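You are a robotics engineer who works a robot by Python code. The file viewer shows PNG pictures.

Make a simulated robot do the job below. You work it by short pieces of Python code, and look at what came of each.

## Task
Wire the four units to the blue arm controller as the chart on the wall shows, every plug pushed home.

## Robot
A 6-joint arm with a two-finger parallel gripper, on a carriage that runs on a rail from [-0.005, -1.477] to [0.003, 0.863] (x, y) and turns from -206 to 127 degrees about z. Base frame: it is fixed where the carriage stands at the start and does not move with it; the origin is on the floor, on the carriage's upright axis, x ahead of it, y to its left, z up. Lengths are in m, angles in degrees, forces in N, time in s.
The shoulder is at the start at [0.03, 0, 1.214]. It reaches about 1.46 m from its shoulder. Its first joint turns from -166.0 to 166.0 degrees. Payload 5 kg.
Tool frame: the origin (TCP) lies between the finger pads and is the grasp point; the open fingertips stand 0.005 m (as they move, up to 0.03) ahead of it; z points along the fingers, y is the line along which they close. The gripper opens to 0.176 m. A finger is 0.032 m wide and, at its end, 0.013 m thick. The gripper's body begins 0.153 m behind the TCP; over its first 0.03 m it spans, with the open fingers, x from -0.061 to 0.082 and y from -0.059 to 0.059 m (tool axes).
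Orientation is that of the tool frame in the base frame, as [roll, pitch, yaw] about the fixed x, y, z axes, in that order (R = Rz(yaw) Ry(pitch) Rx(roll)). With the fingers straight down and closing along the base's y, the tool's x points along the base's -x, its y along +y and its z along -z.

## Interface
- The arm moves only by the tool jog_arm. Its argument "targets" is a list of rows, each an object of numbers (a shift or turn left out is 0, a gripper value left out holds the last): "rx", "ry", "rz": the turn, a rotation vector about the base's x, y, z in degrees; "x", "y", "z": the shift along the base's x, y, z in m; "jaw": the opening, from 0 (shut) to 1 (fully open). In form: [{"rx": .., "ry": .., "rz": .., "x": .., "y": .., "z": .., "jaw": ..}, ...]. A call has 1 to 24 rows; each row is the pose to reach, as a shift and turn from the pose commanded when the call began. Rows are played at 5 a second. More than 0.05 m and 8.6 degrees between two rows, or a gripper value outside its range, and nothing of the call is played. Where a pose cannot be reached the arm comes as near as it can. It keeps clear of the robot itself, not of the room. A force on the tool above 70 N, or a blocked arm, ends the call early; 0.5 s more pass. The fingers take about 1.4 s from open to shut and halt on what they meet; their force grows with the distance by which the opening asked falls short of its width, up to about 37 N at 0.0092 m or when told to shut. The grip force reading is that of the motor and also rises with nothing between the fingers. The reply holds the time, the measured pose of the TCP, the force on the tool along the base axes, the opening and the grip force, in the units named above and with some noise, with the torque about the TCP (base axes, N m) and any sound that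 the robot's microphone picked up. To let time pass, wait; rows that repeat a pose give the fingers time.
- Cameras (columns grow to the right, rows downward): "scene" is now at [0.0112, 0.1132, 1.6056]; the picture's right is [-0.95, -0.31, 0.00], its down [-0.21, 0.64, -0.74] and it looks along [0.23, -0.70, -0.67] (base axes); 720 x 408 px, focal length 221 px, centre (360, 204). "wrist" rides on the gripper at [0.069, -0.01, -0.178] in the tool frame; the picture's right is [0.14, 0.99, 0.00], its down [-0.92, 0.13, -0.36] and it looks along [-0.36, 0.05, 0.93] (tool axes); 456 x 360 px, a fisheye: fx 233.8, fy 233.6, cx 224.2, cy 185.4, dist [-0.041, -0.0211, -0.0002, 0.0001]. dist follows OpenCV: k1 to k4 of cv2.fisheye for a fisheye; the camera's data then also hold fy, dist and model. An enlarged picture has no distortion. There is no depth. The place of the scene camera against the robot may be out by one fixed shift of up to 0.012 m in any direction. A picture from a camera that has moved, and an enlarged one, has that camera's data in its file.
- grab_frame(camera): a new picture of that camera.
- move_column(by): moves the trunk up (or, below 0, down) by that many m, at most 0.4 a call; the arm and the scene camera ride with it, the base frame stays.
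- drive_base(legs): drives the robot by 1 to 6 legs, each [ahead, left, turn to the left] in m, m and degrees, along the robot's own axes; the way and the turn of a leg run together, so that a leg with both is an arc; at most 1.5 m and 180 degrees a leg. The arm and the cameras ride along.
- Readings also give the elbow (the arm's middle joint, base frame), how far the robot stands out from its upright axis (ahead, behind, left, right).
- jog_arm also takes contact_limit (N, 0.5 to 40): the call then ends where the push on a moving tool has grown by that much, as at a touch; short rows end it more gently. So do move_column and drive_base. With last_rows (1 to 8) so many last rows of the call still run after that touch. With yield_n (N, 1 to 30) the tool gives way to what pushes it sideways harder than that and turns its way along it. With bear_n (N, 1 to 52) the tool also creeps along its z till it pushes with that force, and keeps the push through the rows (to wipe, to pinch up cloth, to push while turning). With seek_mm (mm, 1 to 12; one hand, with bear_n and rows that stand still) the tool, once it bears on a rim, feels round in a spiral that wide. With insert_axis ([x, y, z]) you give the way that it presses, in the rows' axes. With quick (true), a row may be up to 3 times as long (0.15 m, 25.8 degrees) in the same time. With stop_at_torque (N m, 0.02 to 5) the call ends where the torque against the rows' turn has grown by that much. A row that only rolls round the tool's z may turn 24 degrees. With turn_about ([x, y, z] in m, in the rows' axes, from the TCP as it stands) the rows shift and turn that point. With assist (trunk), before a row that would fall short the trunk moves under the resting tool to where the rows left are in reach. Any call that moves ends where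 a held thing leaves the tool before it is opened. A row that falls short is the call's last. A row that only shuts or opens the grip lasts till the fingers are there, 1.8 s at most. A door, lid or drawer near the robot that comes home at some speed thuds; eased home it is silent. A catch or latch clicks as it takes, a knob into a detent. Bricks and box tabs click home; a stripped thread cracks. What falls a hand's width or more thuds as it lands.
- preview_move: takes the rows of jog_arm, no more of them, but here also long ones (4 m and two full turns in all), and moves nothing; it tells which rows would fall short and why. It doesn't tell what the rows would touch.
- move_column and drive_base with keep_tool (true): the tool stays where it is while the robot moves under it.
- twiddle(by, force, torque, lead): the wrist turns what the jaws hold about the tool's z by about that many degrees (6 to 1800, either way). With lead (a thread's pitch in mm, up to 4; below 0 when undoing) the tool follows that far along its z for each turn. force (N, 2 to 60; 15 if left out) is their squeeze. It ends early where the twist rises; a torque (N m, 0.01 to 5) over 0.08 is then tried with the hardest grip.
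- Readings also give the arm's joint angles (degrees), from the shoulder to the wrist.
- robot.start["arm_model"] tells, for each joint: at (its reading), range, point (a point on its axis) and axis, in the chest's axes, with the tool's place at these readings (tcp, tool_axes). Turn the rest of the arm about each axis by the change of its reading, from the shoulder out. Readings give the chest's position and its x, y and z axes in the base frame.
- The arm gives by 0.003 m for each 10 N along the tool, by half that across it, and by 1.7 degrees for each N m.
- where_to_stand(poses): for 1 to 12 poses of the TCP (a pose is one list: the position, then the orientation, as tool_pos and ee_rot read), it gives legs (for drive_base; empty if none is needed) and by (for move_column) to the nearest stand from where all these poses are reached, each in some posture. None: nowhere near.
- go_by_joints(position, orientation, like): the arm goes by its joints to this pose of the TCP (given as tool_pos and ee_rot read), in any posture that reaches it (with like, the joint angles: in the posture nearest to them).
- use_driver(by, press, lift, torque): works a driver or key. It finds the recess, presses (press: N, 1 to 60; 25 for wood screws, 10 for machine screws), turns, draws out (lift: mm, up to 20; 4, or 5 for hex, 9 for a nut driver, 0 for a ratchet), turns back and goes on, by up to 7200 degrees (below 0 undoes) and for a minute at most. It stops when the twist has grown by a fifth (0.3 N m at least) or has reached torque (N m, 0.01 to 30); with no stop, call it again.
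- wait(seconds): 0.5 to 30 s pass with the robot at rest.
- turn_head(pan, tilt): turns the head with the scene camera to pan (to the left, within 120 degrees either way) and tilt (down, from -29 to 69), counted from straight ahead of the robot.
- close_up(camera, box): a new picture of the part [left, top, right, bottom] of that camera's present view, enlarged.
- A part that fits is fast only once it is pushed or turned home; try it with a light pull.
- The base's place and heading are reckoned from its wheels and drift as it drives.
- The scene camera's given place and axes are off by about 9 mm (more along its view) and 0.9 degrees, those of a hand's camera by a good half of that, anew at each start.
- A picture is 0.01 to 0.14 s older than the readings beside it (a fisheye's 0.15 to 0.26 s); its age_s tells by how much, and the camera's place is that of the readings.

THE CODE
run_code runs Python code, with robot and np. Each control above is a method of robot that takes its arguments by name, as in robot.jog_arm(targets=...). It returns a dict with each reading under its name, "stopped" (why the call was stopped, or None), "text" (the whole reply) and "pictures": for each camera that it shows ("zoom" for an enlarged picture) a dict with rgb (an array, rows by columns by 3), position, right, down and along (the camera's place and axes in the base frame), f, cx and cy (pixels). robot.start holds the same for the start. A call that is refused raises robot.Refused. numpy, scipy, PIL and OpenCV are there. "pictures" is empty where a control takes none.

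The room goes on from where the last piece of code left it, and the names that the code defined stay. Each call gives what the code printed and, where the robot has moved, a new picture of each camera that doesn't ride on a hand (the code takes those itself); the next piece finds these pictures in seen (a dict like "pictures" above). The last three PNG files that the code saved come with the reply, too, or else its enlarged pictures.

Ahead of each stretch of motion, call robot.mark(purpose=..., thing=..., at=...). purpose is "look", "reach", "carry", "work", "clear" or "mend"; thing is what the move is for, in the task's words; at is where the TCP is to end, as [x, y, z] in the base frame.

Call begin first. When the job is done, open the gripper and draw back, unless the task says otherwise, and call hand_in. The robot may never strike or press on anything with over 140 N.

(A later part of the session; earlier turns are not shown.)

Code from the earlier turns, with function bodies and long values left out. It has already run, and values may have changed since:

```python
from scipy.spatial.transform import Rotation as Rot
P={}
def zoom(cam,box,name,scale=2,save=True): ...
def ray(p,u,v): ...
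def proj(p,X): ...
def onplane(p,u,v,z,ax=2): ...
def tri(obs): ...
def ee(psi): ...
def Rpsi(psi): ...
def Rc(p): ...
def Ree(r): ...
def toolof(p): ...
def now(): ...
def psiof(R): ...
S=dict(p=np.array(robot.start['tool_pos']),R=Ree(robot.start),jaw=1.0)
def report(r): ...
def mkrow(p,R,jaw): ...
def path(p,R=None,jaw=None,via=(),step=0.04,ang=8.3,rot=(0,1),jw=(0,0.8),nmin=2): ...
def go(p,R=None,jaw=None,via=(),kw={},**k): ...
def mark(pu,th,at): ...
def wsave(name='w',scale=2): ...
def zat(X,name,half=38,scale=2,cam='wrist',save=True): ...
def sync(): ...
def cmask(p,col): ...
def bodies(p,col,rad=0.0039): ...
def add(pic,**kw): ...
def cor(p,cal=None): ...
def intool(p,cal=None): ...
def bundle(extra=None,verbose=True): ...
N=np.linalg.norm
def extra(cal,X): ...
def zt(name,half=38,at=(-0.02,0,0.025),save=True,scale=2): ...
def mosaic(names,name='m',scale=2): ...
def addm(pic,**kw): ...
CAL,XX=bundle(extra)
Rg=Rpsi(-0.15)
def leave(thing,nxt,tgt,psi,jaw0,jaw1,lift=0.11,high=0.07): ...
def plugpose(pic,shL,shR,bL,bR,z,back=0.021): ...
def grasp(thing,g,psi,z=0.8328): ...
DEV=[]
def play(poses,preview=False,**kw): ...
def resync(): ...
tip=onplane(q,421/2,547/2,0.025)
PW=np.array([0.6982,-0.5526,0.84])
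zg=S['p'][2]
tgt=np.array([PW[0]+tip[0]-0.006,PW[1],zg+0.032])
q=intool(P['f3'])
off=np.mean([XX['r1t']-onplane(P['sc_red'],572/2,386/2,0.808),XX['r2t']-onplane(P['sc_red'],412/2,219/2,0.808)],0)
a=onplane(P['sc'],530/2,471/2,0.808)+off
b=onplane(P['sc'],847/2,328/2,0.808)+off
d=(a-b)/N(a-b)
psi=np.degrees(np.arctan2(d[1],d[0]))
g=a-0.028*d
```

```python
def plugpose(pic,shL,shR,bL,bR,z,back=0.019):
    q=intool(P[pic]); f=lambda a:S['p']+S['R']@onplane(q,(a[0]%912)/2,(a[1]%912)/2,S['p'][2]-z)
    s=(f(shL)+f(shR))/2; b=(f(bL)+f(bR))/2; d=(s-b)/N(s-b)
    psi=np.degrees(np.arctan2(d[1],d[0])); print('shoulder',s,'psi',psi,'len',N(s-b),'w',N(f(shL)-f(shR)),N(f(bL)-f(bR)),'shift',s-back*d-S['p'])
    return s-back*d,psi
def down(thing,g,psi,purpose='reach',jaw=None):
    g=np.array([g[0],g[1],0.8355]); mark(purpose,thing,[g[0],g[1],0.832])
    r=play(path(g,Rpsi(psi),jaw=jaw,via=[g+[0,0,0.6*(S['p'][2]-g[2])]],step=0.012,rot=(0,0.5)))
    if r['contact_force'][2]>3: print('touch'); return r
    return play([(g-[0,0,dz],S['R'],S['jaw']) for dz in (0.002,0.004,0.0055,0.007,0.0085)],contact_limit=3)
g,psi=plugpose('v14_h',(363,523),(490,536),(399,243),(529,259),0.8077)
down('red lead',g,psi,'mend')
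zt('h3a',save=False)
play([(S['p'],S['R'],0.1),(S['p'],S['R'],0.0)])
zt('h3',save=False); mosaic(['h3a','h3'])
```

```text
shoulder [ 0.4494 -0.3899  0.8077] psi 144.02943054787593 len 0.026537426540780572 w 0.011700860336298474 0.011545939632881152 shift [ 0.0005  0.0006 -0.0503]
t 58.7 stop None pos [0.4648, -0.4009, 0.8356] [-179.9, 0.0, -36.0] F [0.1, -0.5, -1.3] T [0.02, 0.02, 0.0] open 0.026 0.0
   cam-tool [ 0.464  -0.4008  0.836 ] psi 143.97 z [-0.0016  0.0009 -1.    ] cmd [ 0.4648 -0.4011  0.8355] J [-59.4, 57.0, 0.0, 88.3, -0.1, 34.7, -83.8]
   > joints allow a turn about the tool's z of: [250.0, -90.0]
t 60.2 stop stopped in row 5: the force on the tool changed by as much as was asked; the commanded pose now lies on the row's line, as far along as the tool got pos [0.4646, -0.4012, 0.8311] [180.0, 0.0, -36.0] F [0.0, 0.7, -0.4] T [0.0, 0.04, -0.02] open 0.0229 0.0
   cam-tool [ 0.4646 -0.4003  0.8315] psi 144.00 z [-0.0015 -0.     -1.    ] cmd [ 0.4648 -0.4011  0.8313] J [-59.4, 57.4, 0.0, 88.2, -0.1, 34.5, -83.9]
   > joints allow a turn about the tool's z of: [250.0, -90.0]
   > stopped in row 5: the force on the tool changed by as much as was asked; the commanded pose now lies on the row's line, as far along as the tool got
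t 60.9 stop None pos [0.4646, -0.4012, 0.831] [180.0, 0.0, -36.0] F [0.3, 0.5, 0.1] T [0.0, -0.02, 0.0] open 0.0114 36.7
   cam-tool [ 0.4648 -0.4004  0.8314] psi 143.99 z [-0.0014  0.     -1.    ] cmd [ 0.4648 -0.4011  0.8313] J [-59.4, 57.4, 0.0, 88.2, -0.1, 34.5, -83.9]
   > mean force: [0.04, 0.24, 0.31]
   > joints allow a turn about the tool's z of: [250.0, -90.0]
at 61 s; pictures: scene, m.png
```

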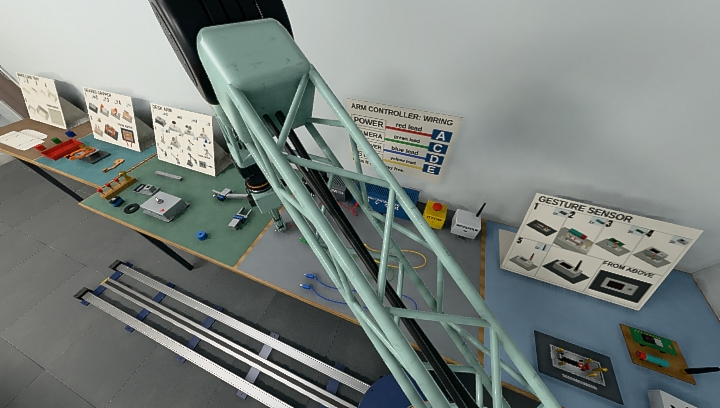

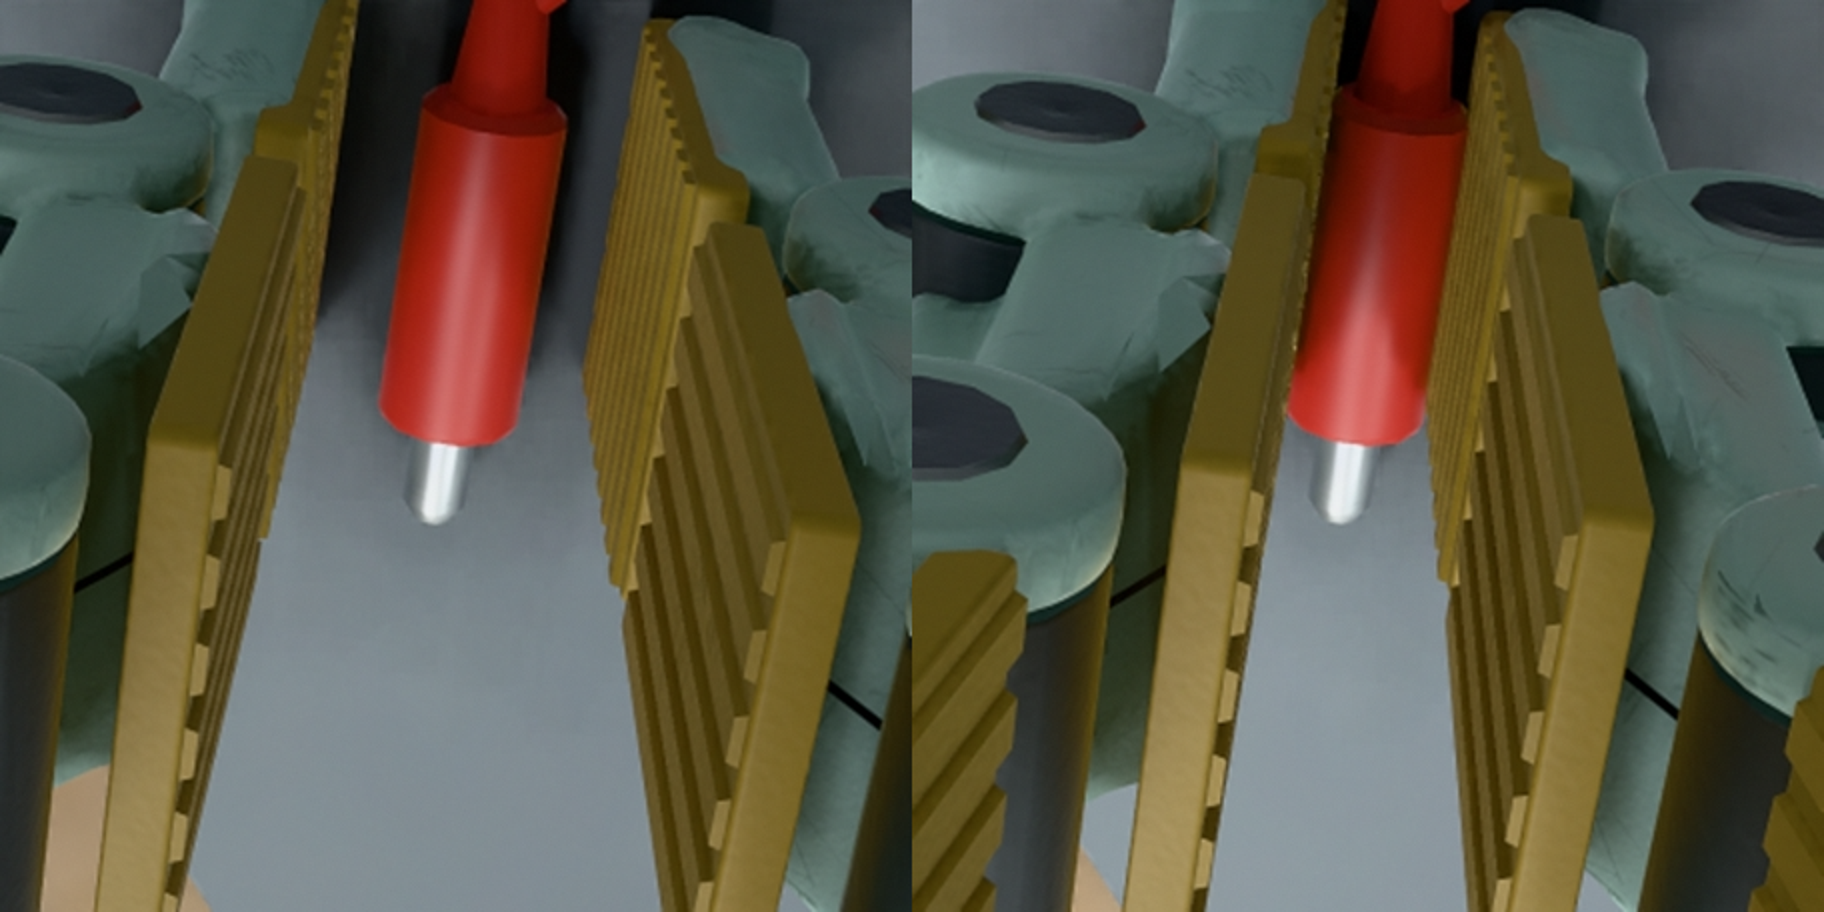

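```python
zg=S['p'][2]; hz=zg-0.8077
tip=onplane(intool(P['h3']),(1338-912)/2,520/2,hz); print(tip)
tgt=np.array([PW[0]+tip[0]-0.006,PW[1],zg+0.032])
mark('carry','red lead',tgt)
play([(S['p']+[0,0,dz],S['R'],0) for dz in (0.002,0.006,0.012)])
zt('h3b',save=False); mosaic(['h3','h3b'])
```

```text
[-0.0282 -0.0004  0.0236]
t 62.0 stop None pos [0.4656, -0.4014, 0.8427] [-179.9, 0.0, -36.0] F [-0.6, 0.3, -0.7] T [-0.02, 0.0, 0.04] open 0.0114 36.3
   cam-tool [ 0.4636 -0.4007  0.8427] psi 143.97 z [-0.0009  0.0028 -1.    ] cmd [ 0.4648 -0.4011  0.8433] J [-59.4, 56.6, 0.0, 88.3, -0.1, 35.2, -83.9]
   > joints allow a turn about the tool's z of: [250.0, -80.0]
at 62 s; pictures: scene, m.png
```

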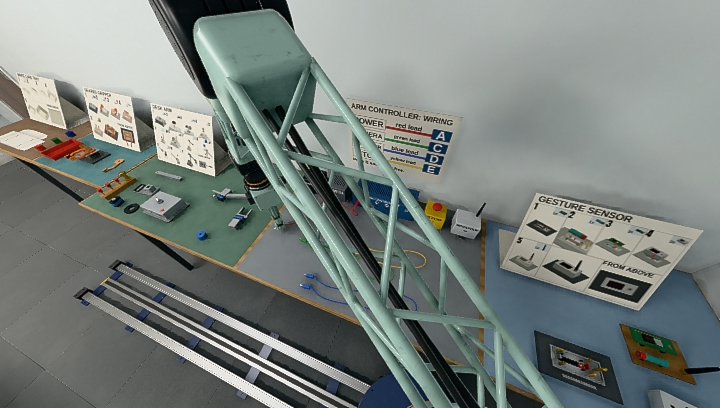

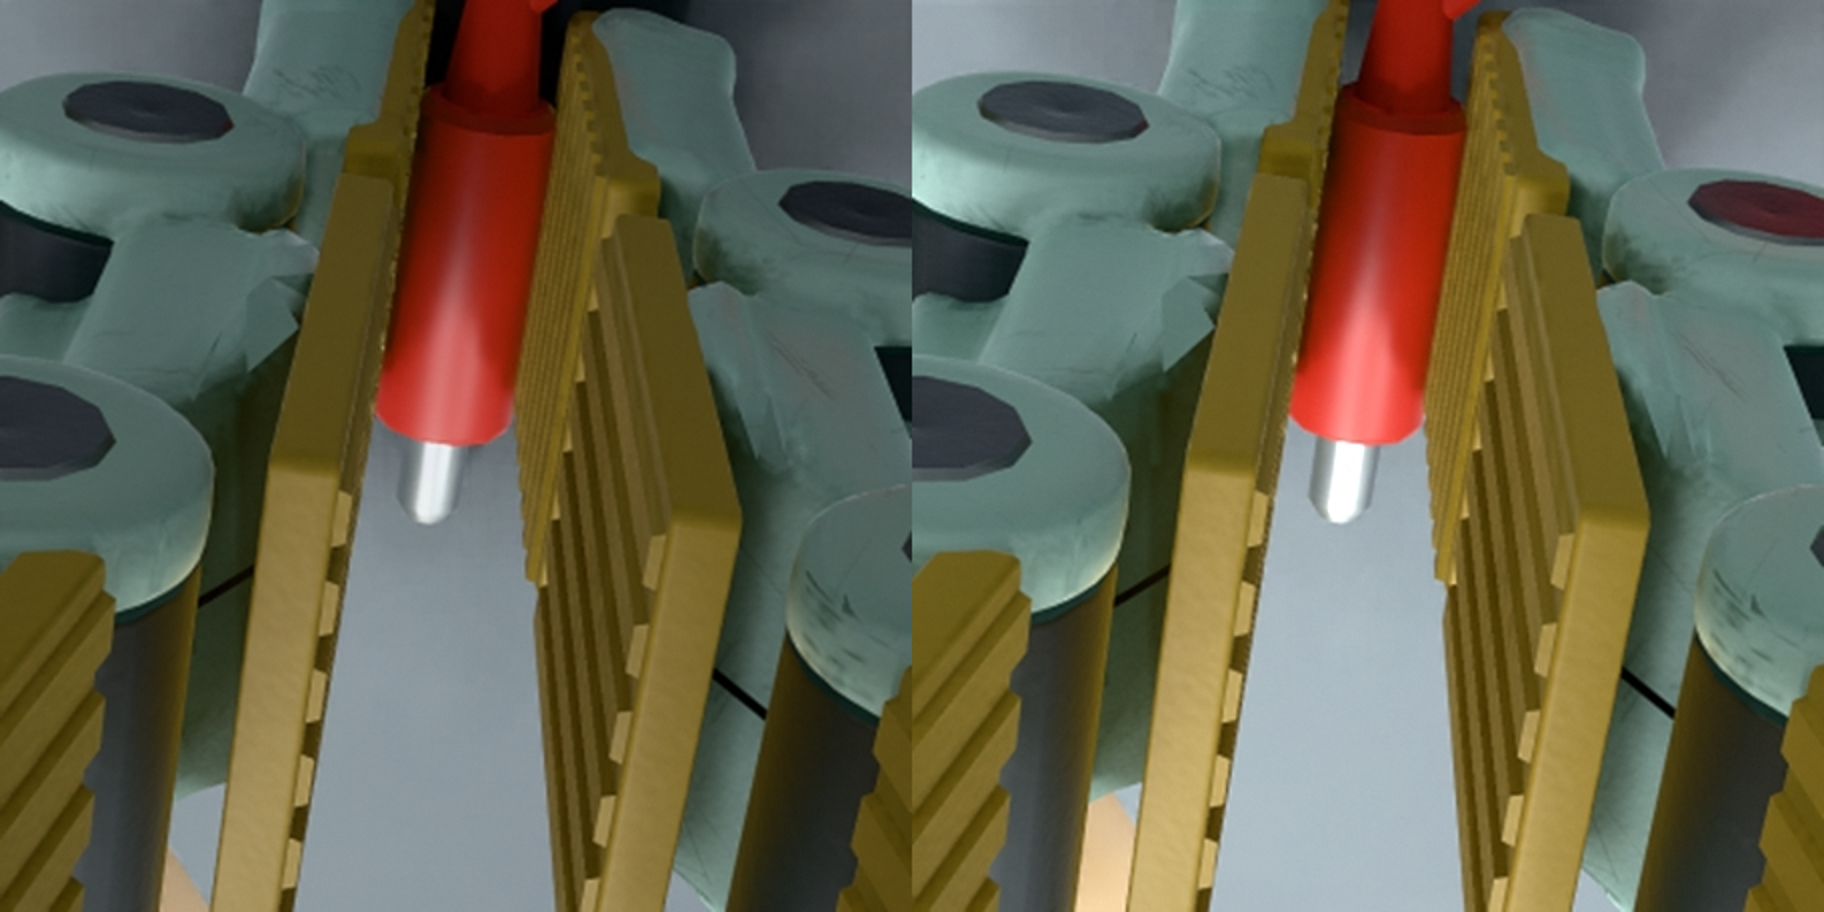

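```python
go(tgt,Rg,via=[S['p']+[0,0,0.07],tgt+[-0.08,0.01,0.03],tgt+[-0.05,0,0.0]],rot=(0.04,0.88))
zt('v15_h',half=22,at=(-0.03,0,0.025),save=False); zt('h3c',save=False); mosaic(['h3c','v15_h']); wsave('v15')
```

```text
t 66.6 stop None pos [0.6625, -0.554, 0.8624] [179.7, 0.3, 179.6] F [0.0, 0.1, -0.3] T [0.03, -0.04, 0.02] open 0.0114 36.3
   cam-tool [ 0.6628 -0.5517  0.8635] psi -0.21 z [ 0.0072  0.0057 -1.    ] cmd [ 0.664  -0.5526  0.8633] J [-42.9, 55.3, 0.0, 88.2, 0.1, 36.1, 43.9]
   > joints allow a turn about the tool's z of: [130.0, -210.0]
at 67 s; pictures: scene, m.png, v15.png
```

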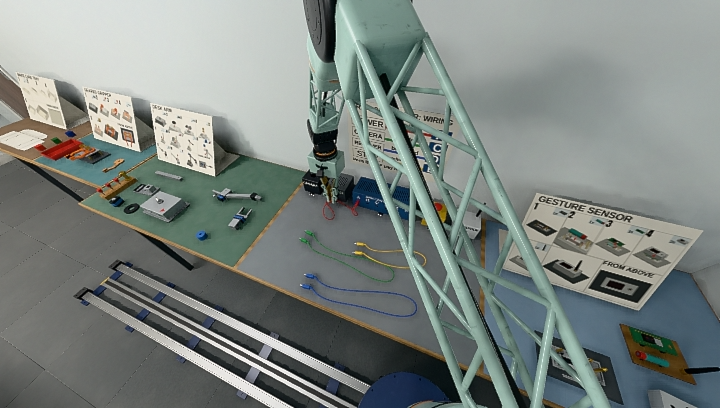

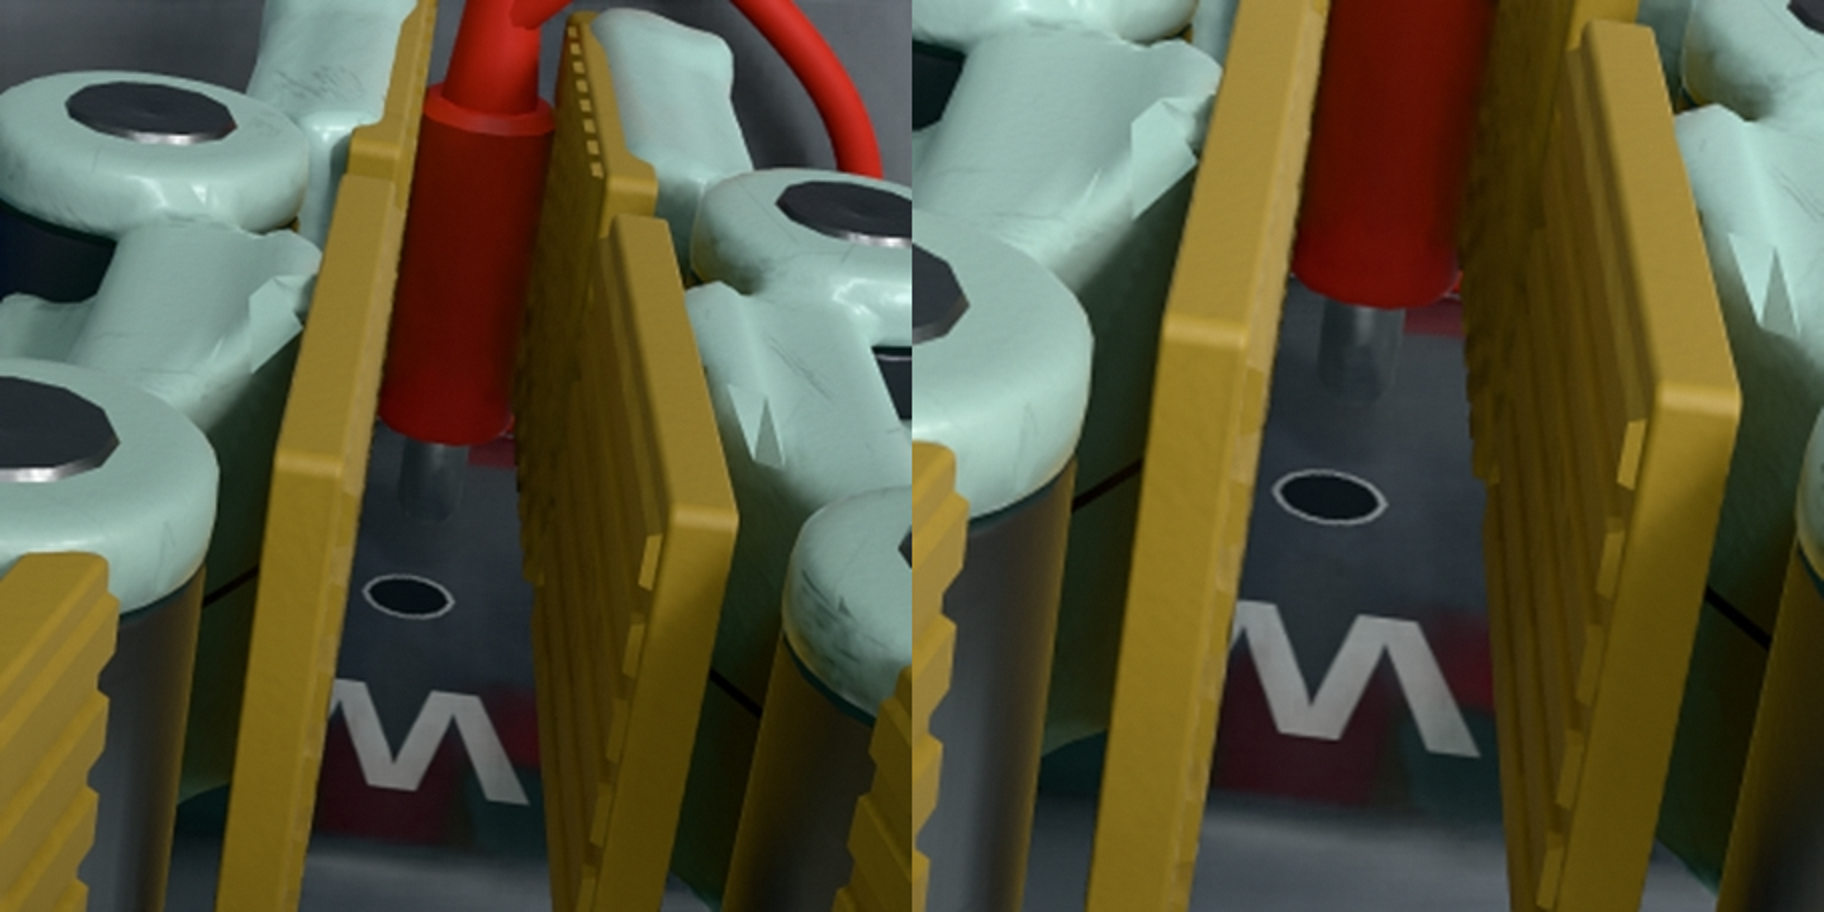

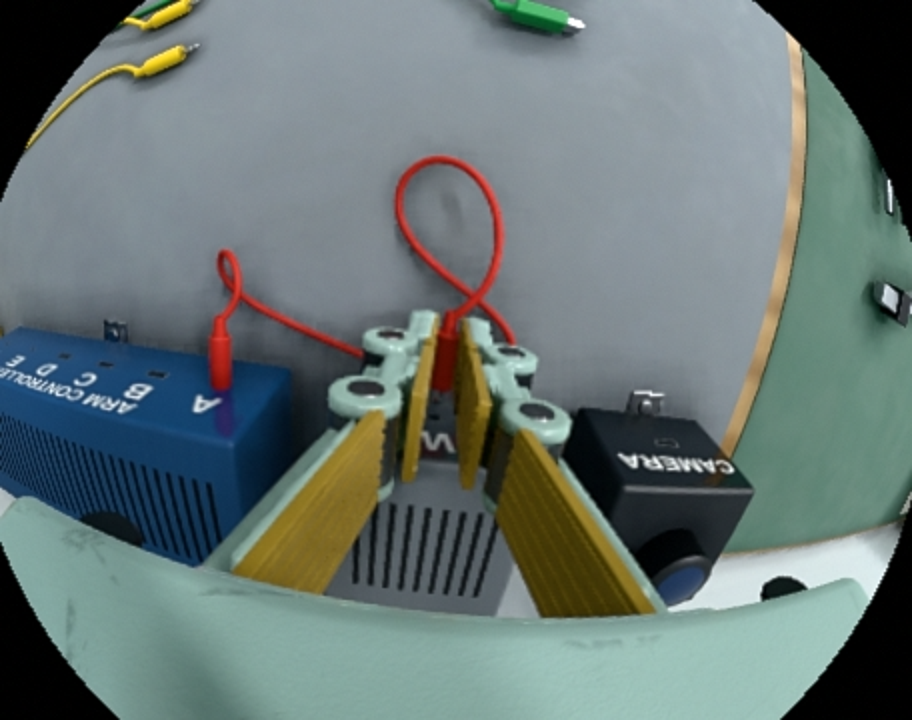

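```python
zat([0.70,-0.42,0.83],'v15_CAM',half=30,save=False)
I={}
def enter(thing,pic,port,tippx,hz,pin,dz=0.0,depth=0.004,lim=9):
    q=intool(P[pic]); f=lambda a:onplane(q,(a[0]%912)/2,(a[1]%912)/2,hz)
    a,b=f(port),f(tippx); gap=b[0]-a[0]; dy=a[1]-b[1]; print('port',a,'tip',b,'gap',gap,'dy',dy)
    p0=S['p'].copy(); I['face']=p0+[gap,dy,dz]; I['home']=I['face']+[pin,0,0]
    mark('work',thing,I['home'])
    n=int(np.ceil((gap+depth)/0.0025))
    return play([(p0+[(gap+depth)*i/n,dy,dz],S['R'],0) for i in range(1,n+1)],contact_limit=lim)
def home(over=0.008,lim=30):
    p0=S['p'].copy(); L=I['home'][0]+over-p0[0]; n=int(np.ceil(L/0.0025))
    return play([(p0+[L*i/n,0,0],S['R'],0) for i in range(1,n+1)],contact_limit=lim)
def tug(r,thing,pull=3.0):
    p0=S['p'].copy(); L=(r['contact_force'][0]-pull)/2350
    mark('work',thing,p0+[L,0,0])
    return play([(p0+[L*a,0,0],S['R'],0) for a in (0.5,0.85,1)])
r=enter('red lead','v15_h',(1329.5,497),(1355,399),hz,0.0095)
if not r['stopped'] and abs(r['contact_force'][0])<6:
    r=home()
    if 'snap' in r['text'] and not r['stopped']: r=tug(r,'red lead')
zt('v16_h',half=22,at=(-0.03,0,0.025))
```

```text
port [-0.0356 -0.0008  0.0236] tip [-0.028  -0.0001  0.0236] gap 0.00758071693378734 dy -0.0007078937536647584
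t 68.3 stop stopped in row 5: the force on the tool changed by as much as was asked; the commanded pose now lies on the row's line, as far along as the tool got pos [0.6699, -0.5553, 0.8631] [179.9, 0.0, 179.8] F [-2.7, 0.4, 5.0] T [-0.04, 0.05, -0.01] open 0.0114 36.1
   cam-tool [ 0.6713 -0.5532  0.8626] psi -0.15 z [ 0.0039  0.0038 -1.    ] cmd [ 0.6706 -0.5533  0.8633] J [-42.5, 55.6, 0.0, 87.1, 0.1, 37.2, 43.3]
   > joints allow a turn about the tool's z of: [130.0, -210.0]
   > stopped in row 5: the force on the tool changed by as much as was asked; the commanded pose now lies on the row's line, as far along as the tool got
at 68 s; pictures: scene, v16_h.png
```

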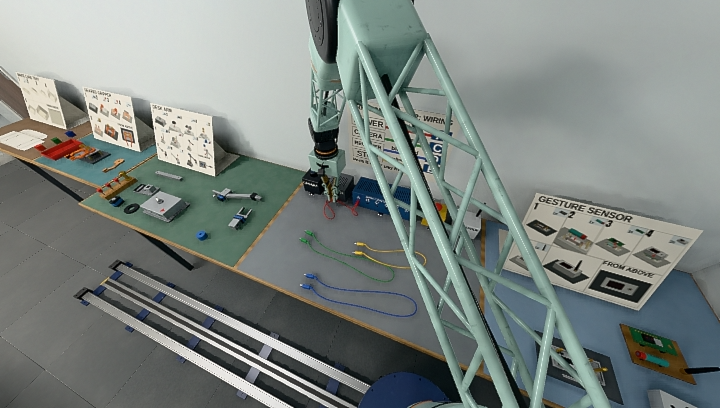

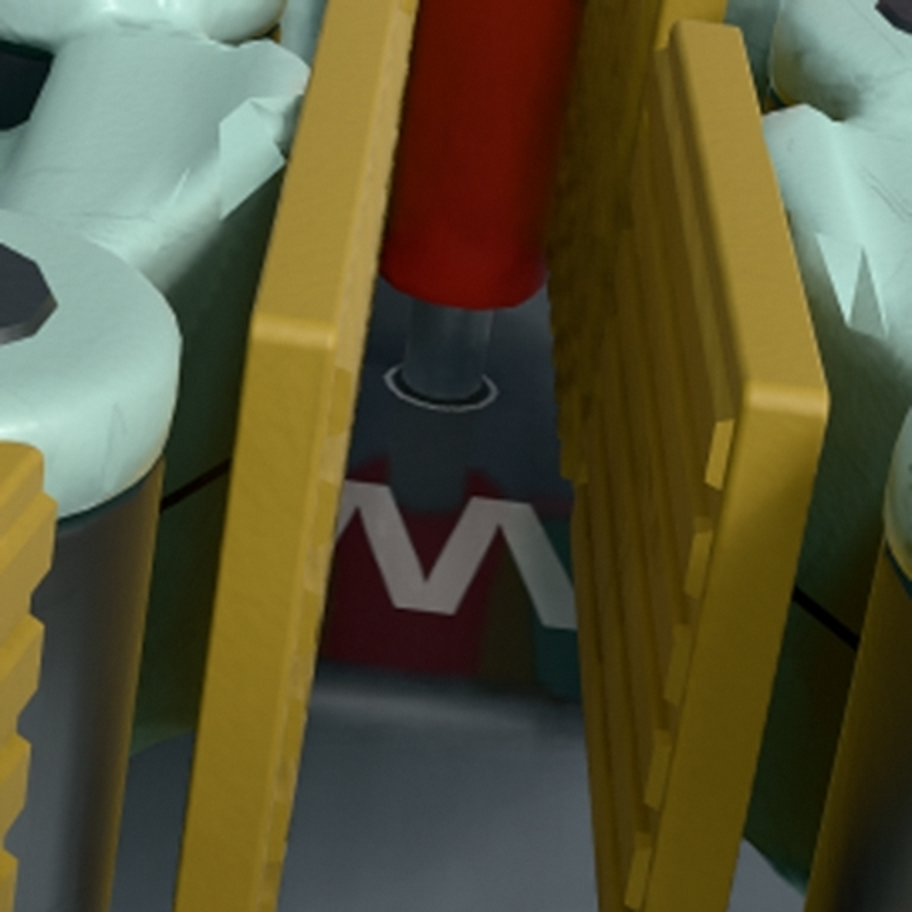

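```python
def home(over=0.008,lim=30,dy=0,dz=0):
    p0=S['p'].copy(); L=I['home'][0]+over-p0[0]; n=int(np.ceil(L/0.0025))
    return play([(p0+[L*i/n,dy,dz],S['R'],0) for i in ([0.3] if dy or dz else [])+list(range(1,n+1))],contact_limit=lim)
r=home(dz=0.0013,lim=26)
if 'snap' in r['text'] and not r['stopped']: r=tug(r,'red lead')
zt('v17_h',half=22,at=(-0.03,0,0.025))
```

```text
t 70.8 stop stopped in row 9: the force on the tool changed by as much as was asked; the commanded pose now lies on the row's line, as far along as the tool got pos [0.6796, -0.553, 0.8645] [-179.8, -1.1, 179.6] F [-4.8, -0.6, 1.7] T [-0.07, 0.14, 0.0] open 0.0114 36.5
   cam-tool [ 0.6794 -0.5529  0.8647] psi -0.26 z [-0.0185 -0.0028 -0.9998] cmd [ 0.6795 -0.5533  0.8646] J [-41.9, 56.4, 0.0, 84.9, 1.2, 39.7, 42.0]
   > joints allow a turn about the tool's z of: [130.0, -210.0]
   > heard: snap
   > stopped in row 9: the force on the tool changed by as much as was asked; the commanded pose now lies on the row's line, as far along as the tool got
at 71 s; pictures: scene, v17_h.png
```

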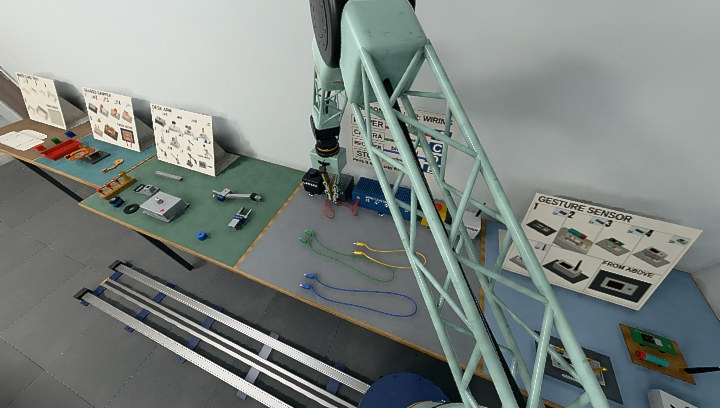

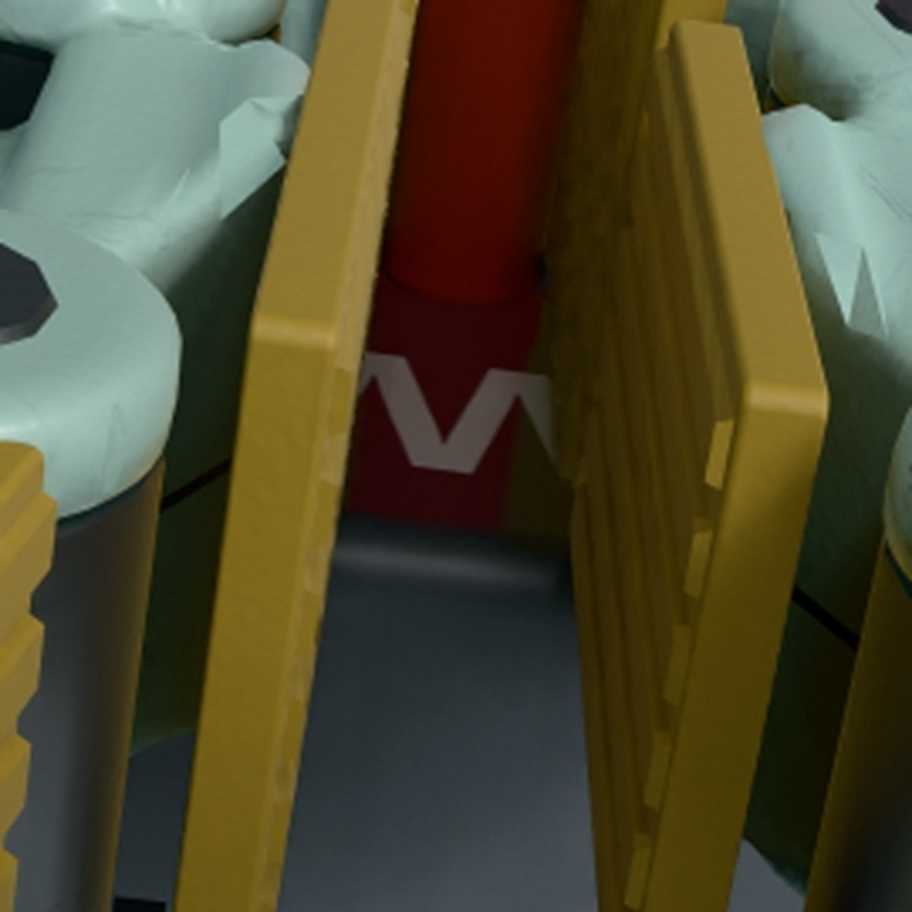

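```python
def tug(r,thing,pull=3.0):
    p0=S['p'].copy(); L=(r['contact_force'][0]-pull)/2600
    mark('work',thing,p0+[L,0,0])
    return play([(p0+[L*a,0,0],S['R'],0) for a in ((0.5,0.85,1) if L<-0.005 else (0.6,1))])
r=tug(r,'red lead')
zt('v18_h',half=22,at=(-0.03,0,0.025))
print(onplane(cor(P['v5']),37/2,343/2,0.805))
zat([0.70,-1.0,0.84],'sc',half=50,cam='scene')
```

```text
t 71.6 stop None pos [0.6791, -0.5542, 0.8644] [179.7, 0.5, 179.4] F [3.8, -3.7, -2.4] T [0.05, -0.32, -0.06] open 0.0114 36.7
   cam-tool [ 0.6789 -0.5545  0.8644] psi -0.36 z [ 0.0125  0.0047 -0.9999] cmd [ 0.6765 -0.5533  0.8646] J [-42.3, 55.9, 0.0, 86.5, -0.3, 37.1, 43.7]
   > joints allow a turn about the tool's z of: [130.0, -210.0]
[ 0.689  -0.9963  0.805 ]
at 72 s; pictures: scene, v18_h.png, sc.png
```

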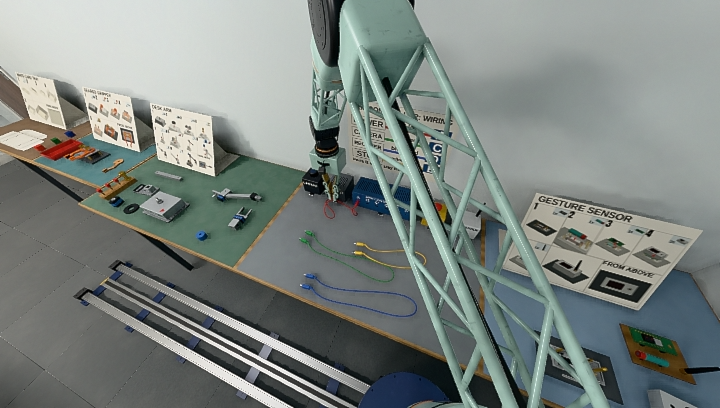

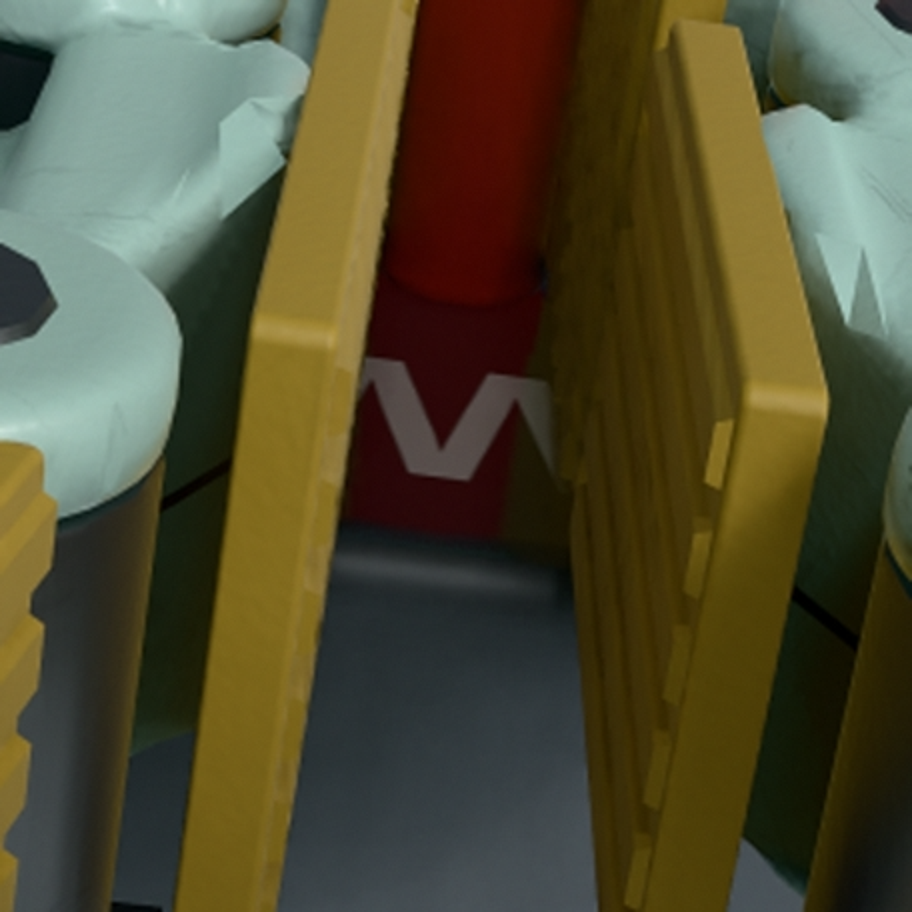

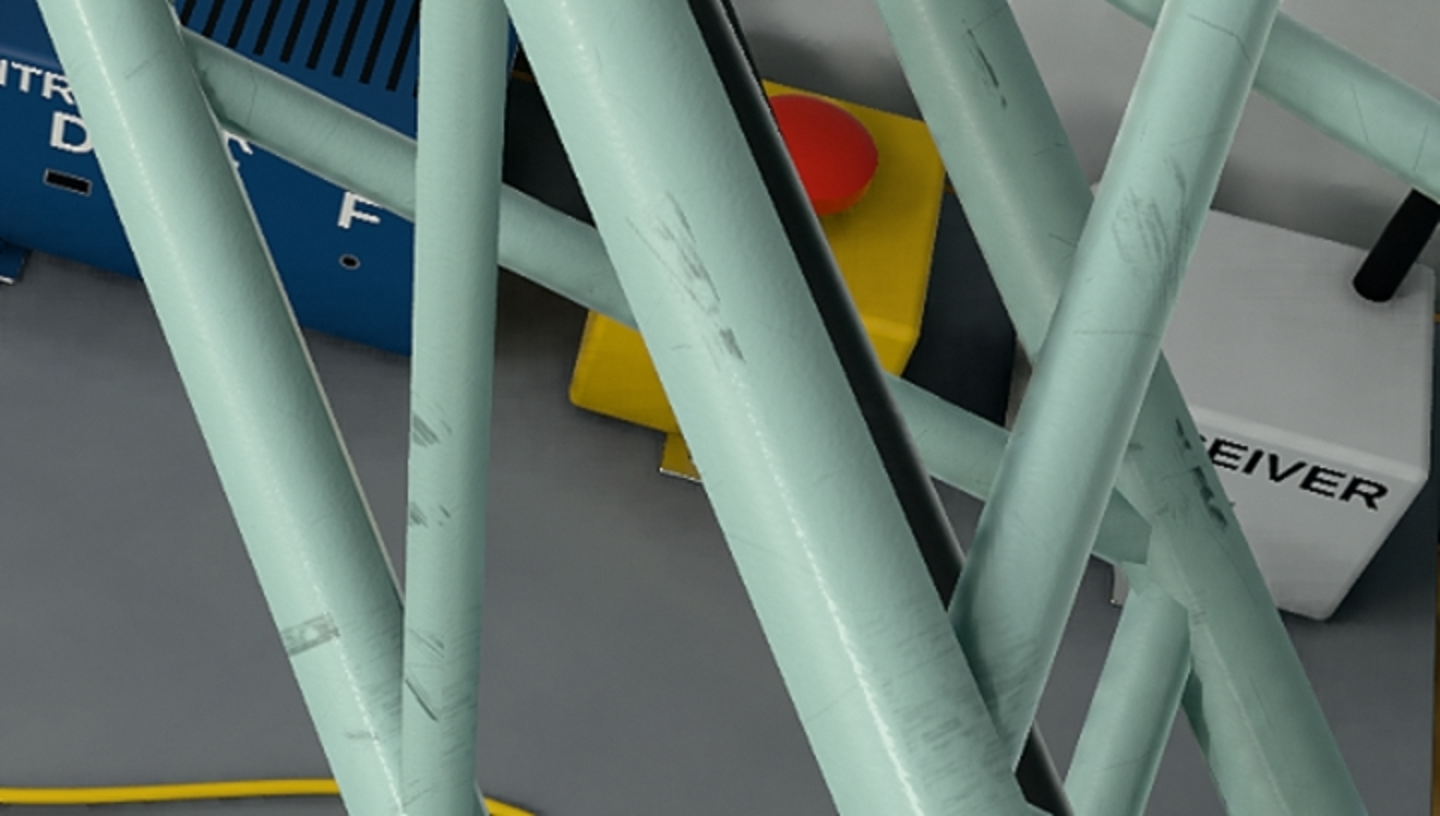

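```python
DEV.clear()
leave('red lead','yellow lead',[0.5092,-0.754,0.858],101.6,0.025,0.025,lift=0.09,high=0.06)
print(np.array(DEV))
zt('v19_h',half=48,at=(-0.005,0.015,0.05),save=False); mosaic(['left','v19_h'])
zat([0.70,-1.0,0.84],'sc',half=50,cam='scene'); wsave('v19')
```

```text
t 73.8 stop None pos [0.6754, -0.5532, 0.8842] [-179.8, 0.1, 179.8] F [-0.1, 0.4, -0.5] T [-0.02, 0.03, -0.02] open 0.025 0.1
   cam-tool [ 0.674  -0.5525  0.8843] psi -0.13 z [ 0.0031 -0.0046 -1.    ] cmd [ 0.6745 -0.5533  0.8846] J [-42.5, 54.6, 0.0, 86.3, -0.3, 39.2, 43.4]
   > joints allow a turn about the tool's z of: [130.0, -210.0]
t 77.2 stop None pos [0.5102, -0.754, 0.8589] [179.8, 0.1, -78.7] F [0.4, -0.1, 1.2] T [0.03, 0.0, 0.03] open 0.025 0.2
   cam-tool [ 0.5095 -0.7528  0.8581] psi 101.33 z [-0.0012  0.0068 -1.    ] cmd [ 0.5092 -0.754   0.858 ] J [-39.2, 44.9, 0.0, 123.3, 1.1, 11.8, -62.6]
   > joints allow a turn about the tool's z of: [230.0, -110.0]
[[ 0.0002  0.0005 -0.0004 -0.2003 -0.0994 -0.0502]
 [ 0.0007  0.0006  0.0005  0.0583  0.2159 -0.2998]]
at 77 s; pictures: scene, m.png, sc.png, v19.png
```

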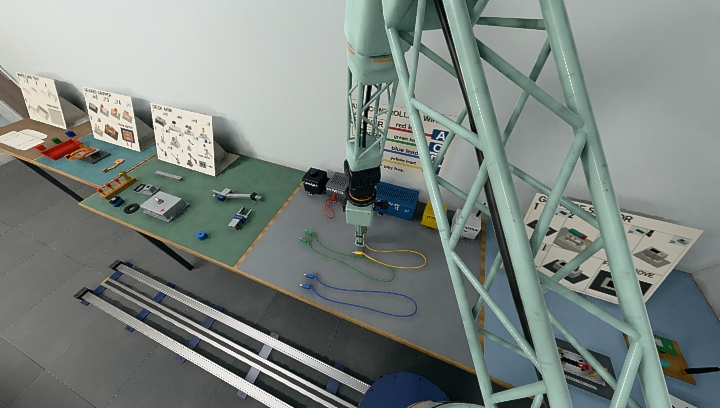

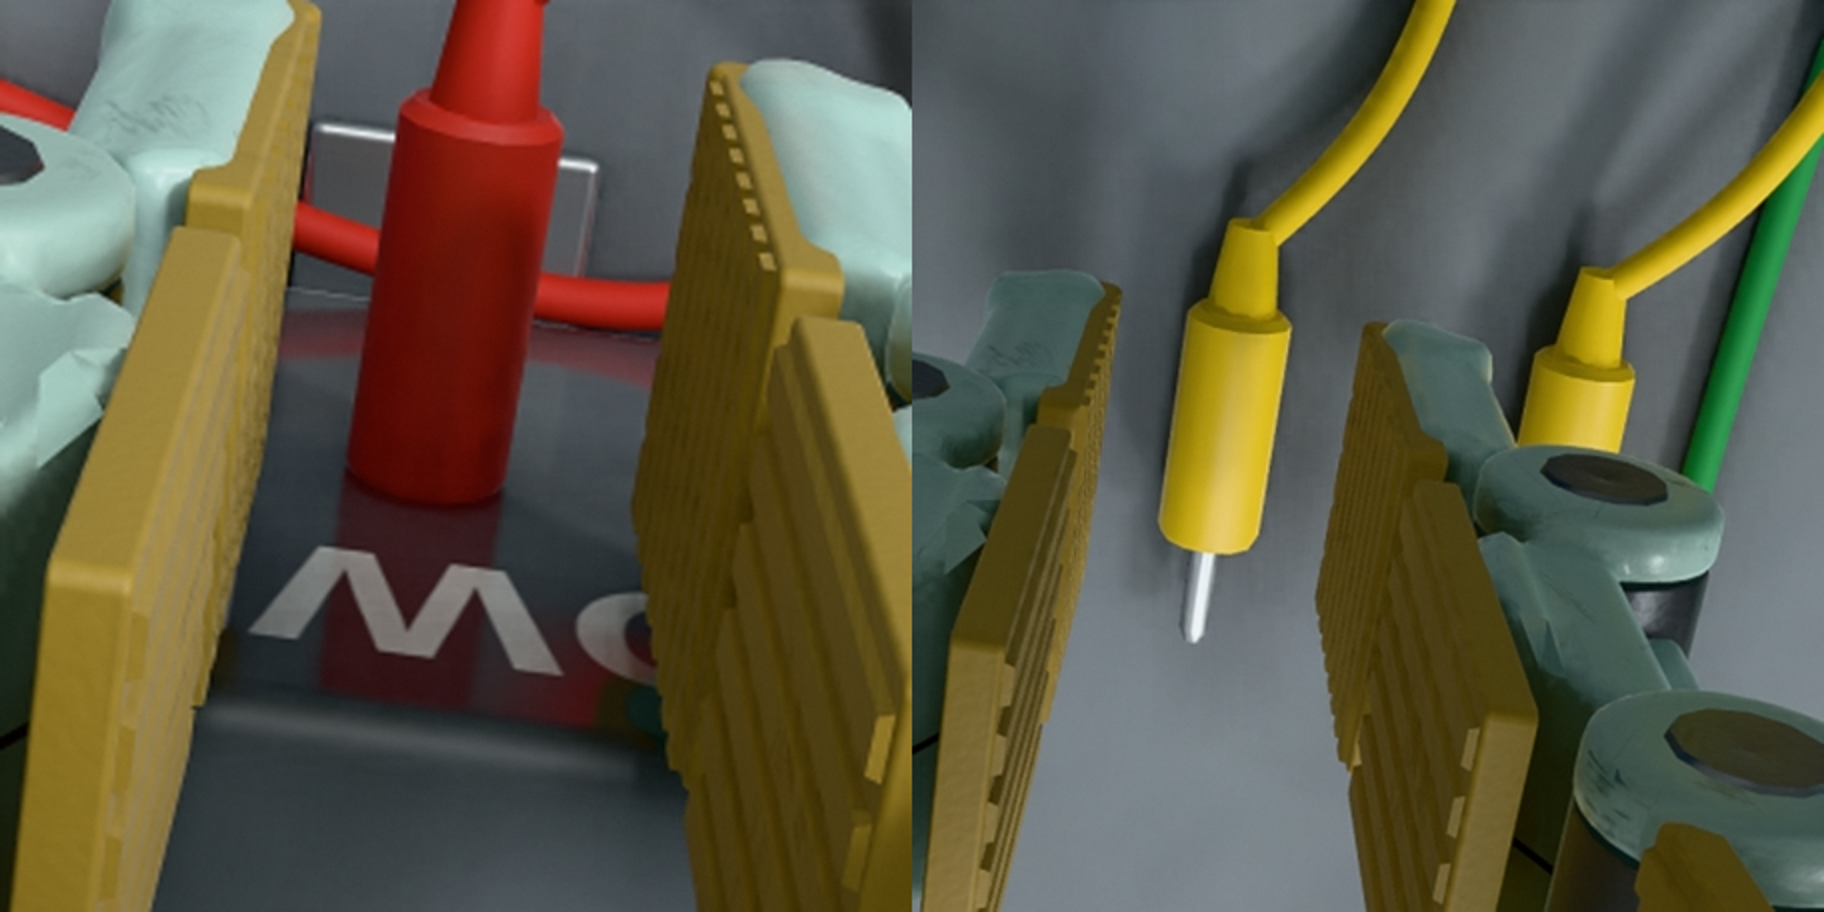

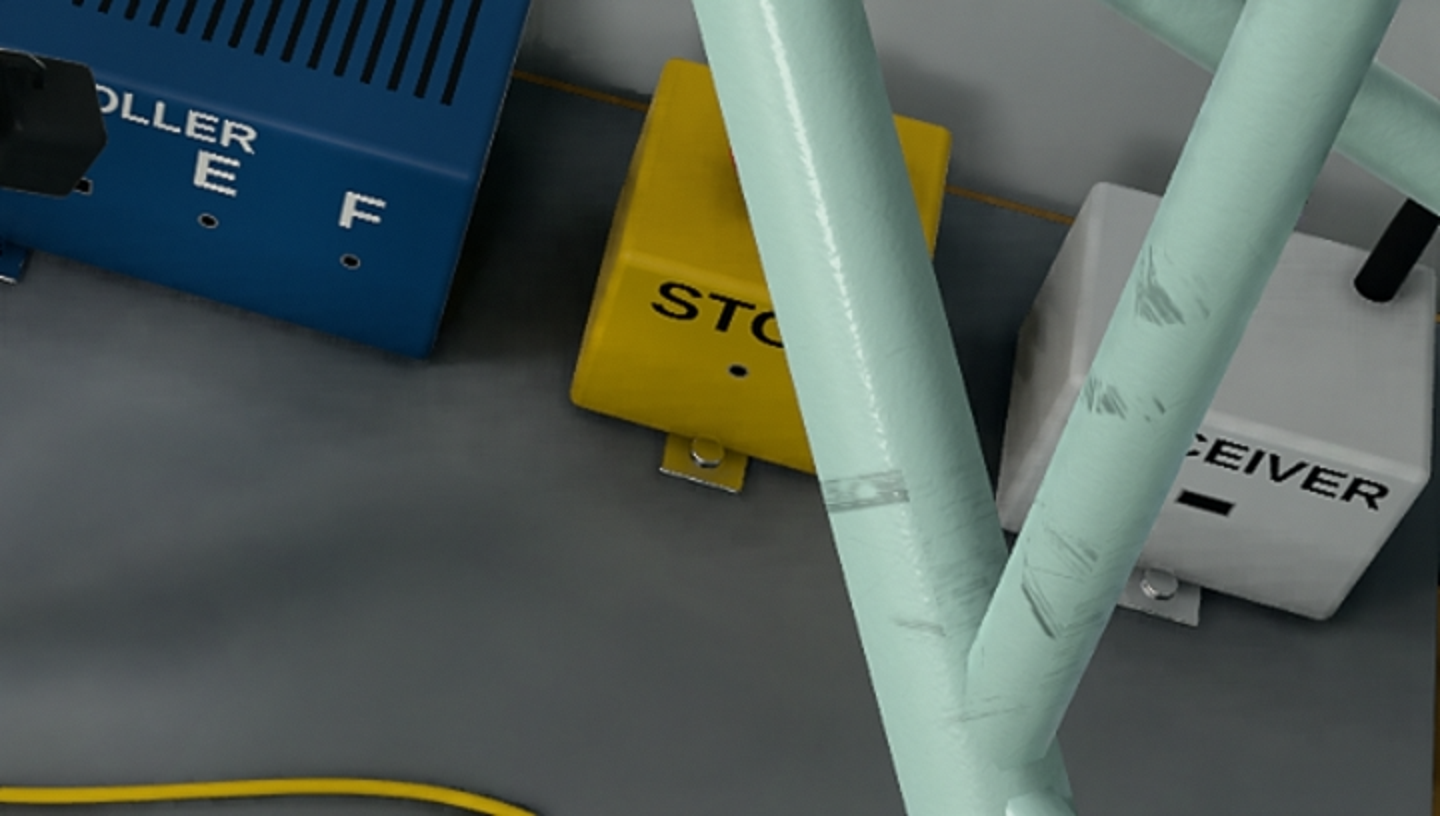

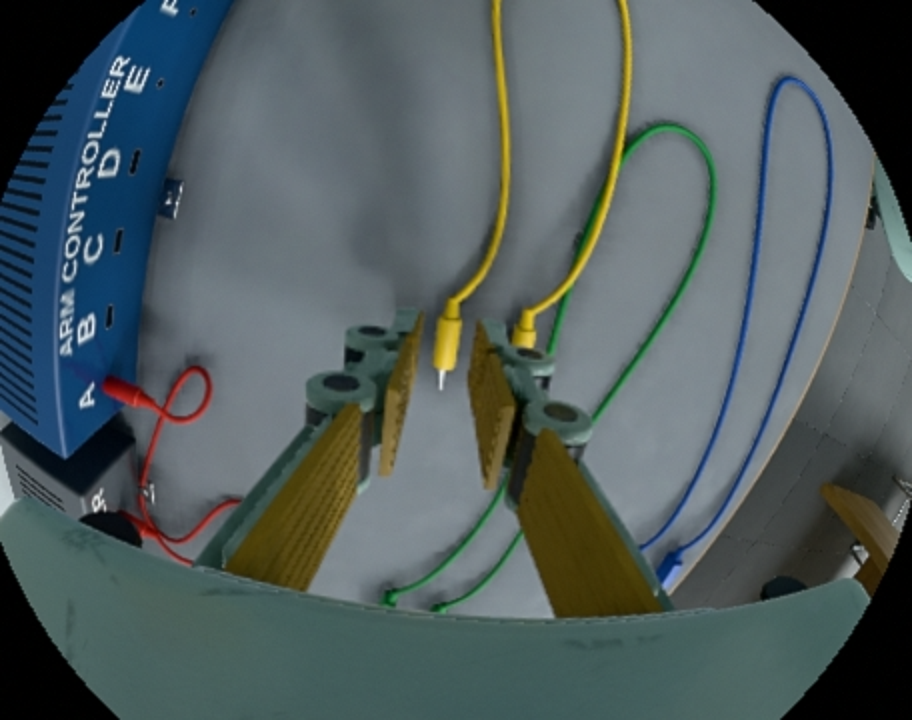

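```python
pp={n:onplane(P['sc'],u/2,v/2,0.84) for n,(u,v) in dict(E=(207.5,220.5),F=(350,261),ST=(738.5,371),RC=(1205.5,503)).items()}
print(pp); off=(XX['E']-pp['E']+XX['F']-pp['F'])/2; ST=pp['ST']+off; RC=pp['RC']+off; print(ST,RC)
q=cor(P['v19_h'])
for n,(u,v) in dict(tip=(1193,640),y1L=(1535,358),y1R=(1635,372),gr=(1735,370),gr2=(1701,480)).items(): print(n,onplane(q,(u-912)/2,v/2,0.8077 if n[0]!='g' else 0.804))
g,psi=plugpose('v19_h',(1159,525),(1260,536),(1188,313),(1292,325),0.8077)
down('yellow lead',g,psi)
play([(S['p'],S['R'],0.1),(S['p'],S['R'],0.0)])
zt('h4')
```

```text
{'E': array([ 0.7172, -0.8402,  0.84  ]), 'F': array([ 0.7168, -0.8852,  0.84  ]), 'ST': array([ 0.7159, -1.0029,  0.84  ]), 'RC': array([ 0.7149, -1.1356,  0.84  ])}
[ 0.6959 -1.0064  0.8401] [ 0.6949 -1.1391  0.8401]
tip [ 0.5025 -0.7215  0.8077]
y1L [ 0.4773 -0.7682  0.8077]
y1R [ 0.4659 -0.7705  0.8077]
gr [ 0.4539 -0.7738  0.804 ]
gr2 [ 0.452 -0.76   0.804]
shoulder [ 0.5051 -0.7372  0.8077] psi 102.03734807069229 len 0.025996474507928406 w 0.01202090899641489 0.0119215774557068 shift [-0.0002 -0.0018 -0.0503]
t 78.1 stop None pos [0.5094, -0.7547, 0.8345] [179.8, 0.1, -78.4] F [-0.6, 0.4, 0.3] T [0.0, 0.01, 0.01] open 0.025 0.1
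   cam-tool [ 0.5083 -0.7541  0.8341] psi 101.85 z [-0.0041  0.0044 -1.    ] cmd [ 0.509  -0.7558  0.8355] J [-39.2, 47.1, 0.0, 123.3, 1.3, 9.7, -63.3]
   > joints allow a turn about the tool's z of: [230.0, -110.0]
t 79.4 stop stopped in row 4: the force on the tool changed by as much as was asked; the commanded pose now lies on the row's line, as far along as the tool got pos [0.5104, -0.757, 0.8301] [179.9, 0.2, -78.4] F [0.0, 0.2, -0.1] T [-0.02, 0.02, -0.01] open 0.025 0.1
   cam-tool [ 0.5093 -0.7553  0.8301] psi 101.88 z [-0.0033  0.0046 -1.    ] cmd [ 0.509  -0.7558  0.8301] J [-39.1, 47.4, 0.0, 123.4, 1.3, 9.3, -63.3]
   > joints allow a turn about the tool's z of: [230.0, -110.0]
   > stopped in row 4: the force on the tool changed by as much as was asked; the commanded pose now lies on the row's line, as far along as the tool got
t 80.3 stop None pos [0.5104, -0.7571, 0.8301] [179.9, 0.2, -78.3] F [-0.4, 0.0, -0.6] T [-0.02, -0.02, 0.03] open 0.0116 36.0
   cam-tool [ 0.5093 -0.7553  0.8301] psi 101.88 z [-0.0033  0.0046 -1.    ] cmd [ 0.509  -0.7558  0.8301] J [-39.1, 47.4, 0.0, 123.4, 1.3, 9.3, -63.4]
   > mean force: [-0.34, 0.06, 0.03]
   > joints allow a turn about the tool's z of: [230.0, -110.0]
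at 80 s; pictures: scene, h4.png
```

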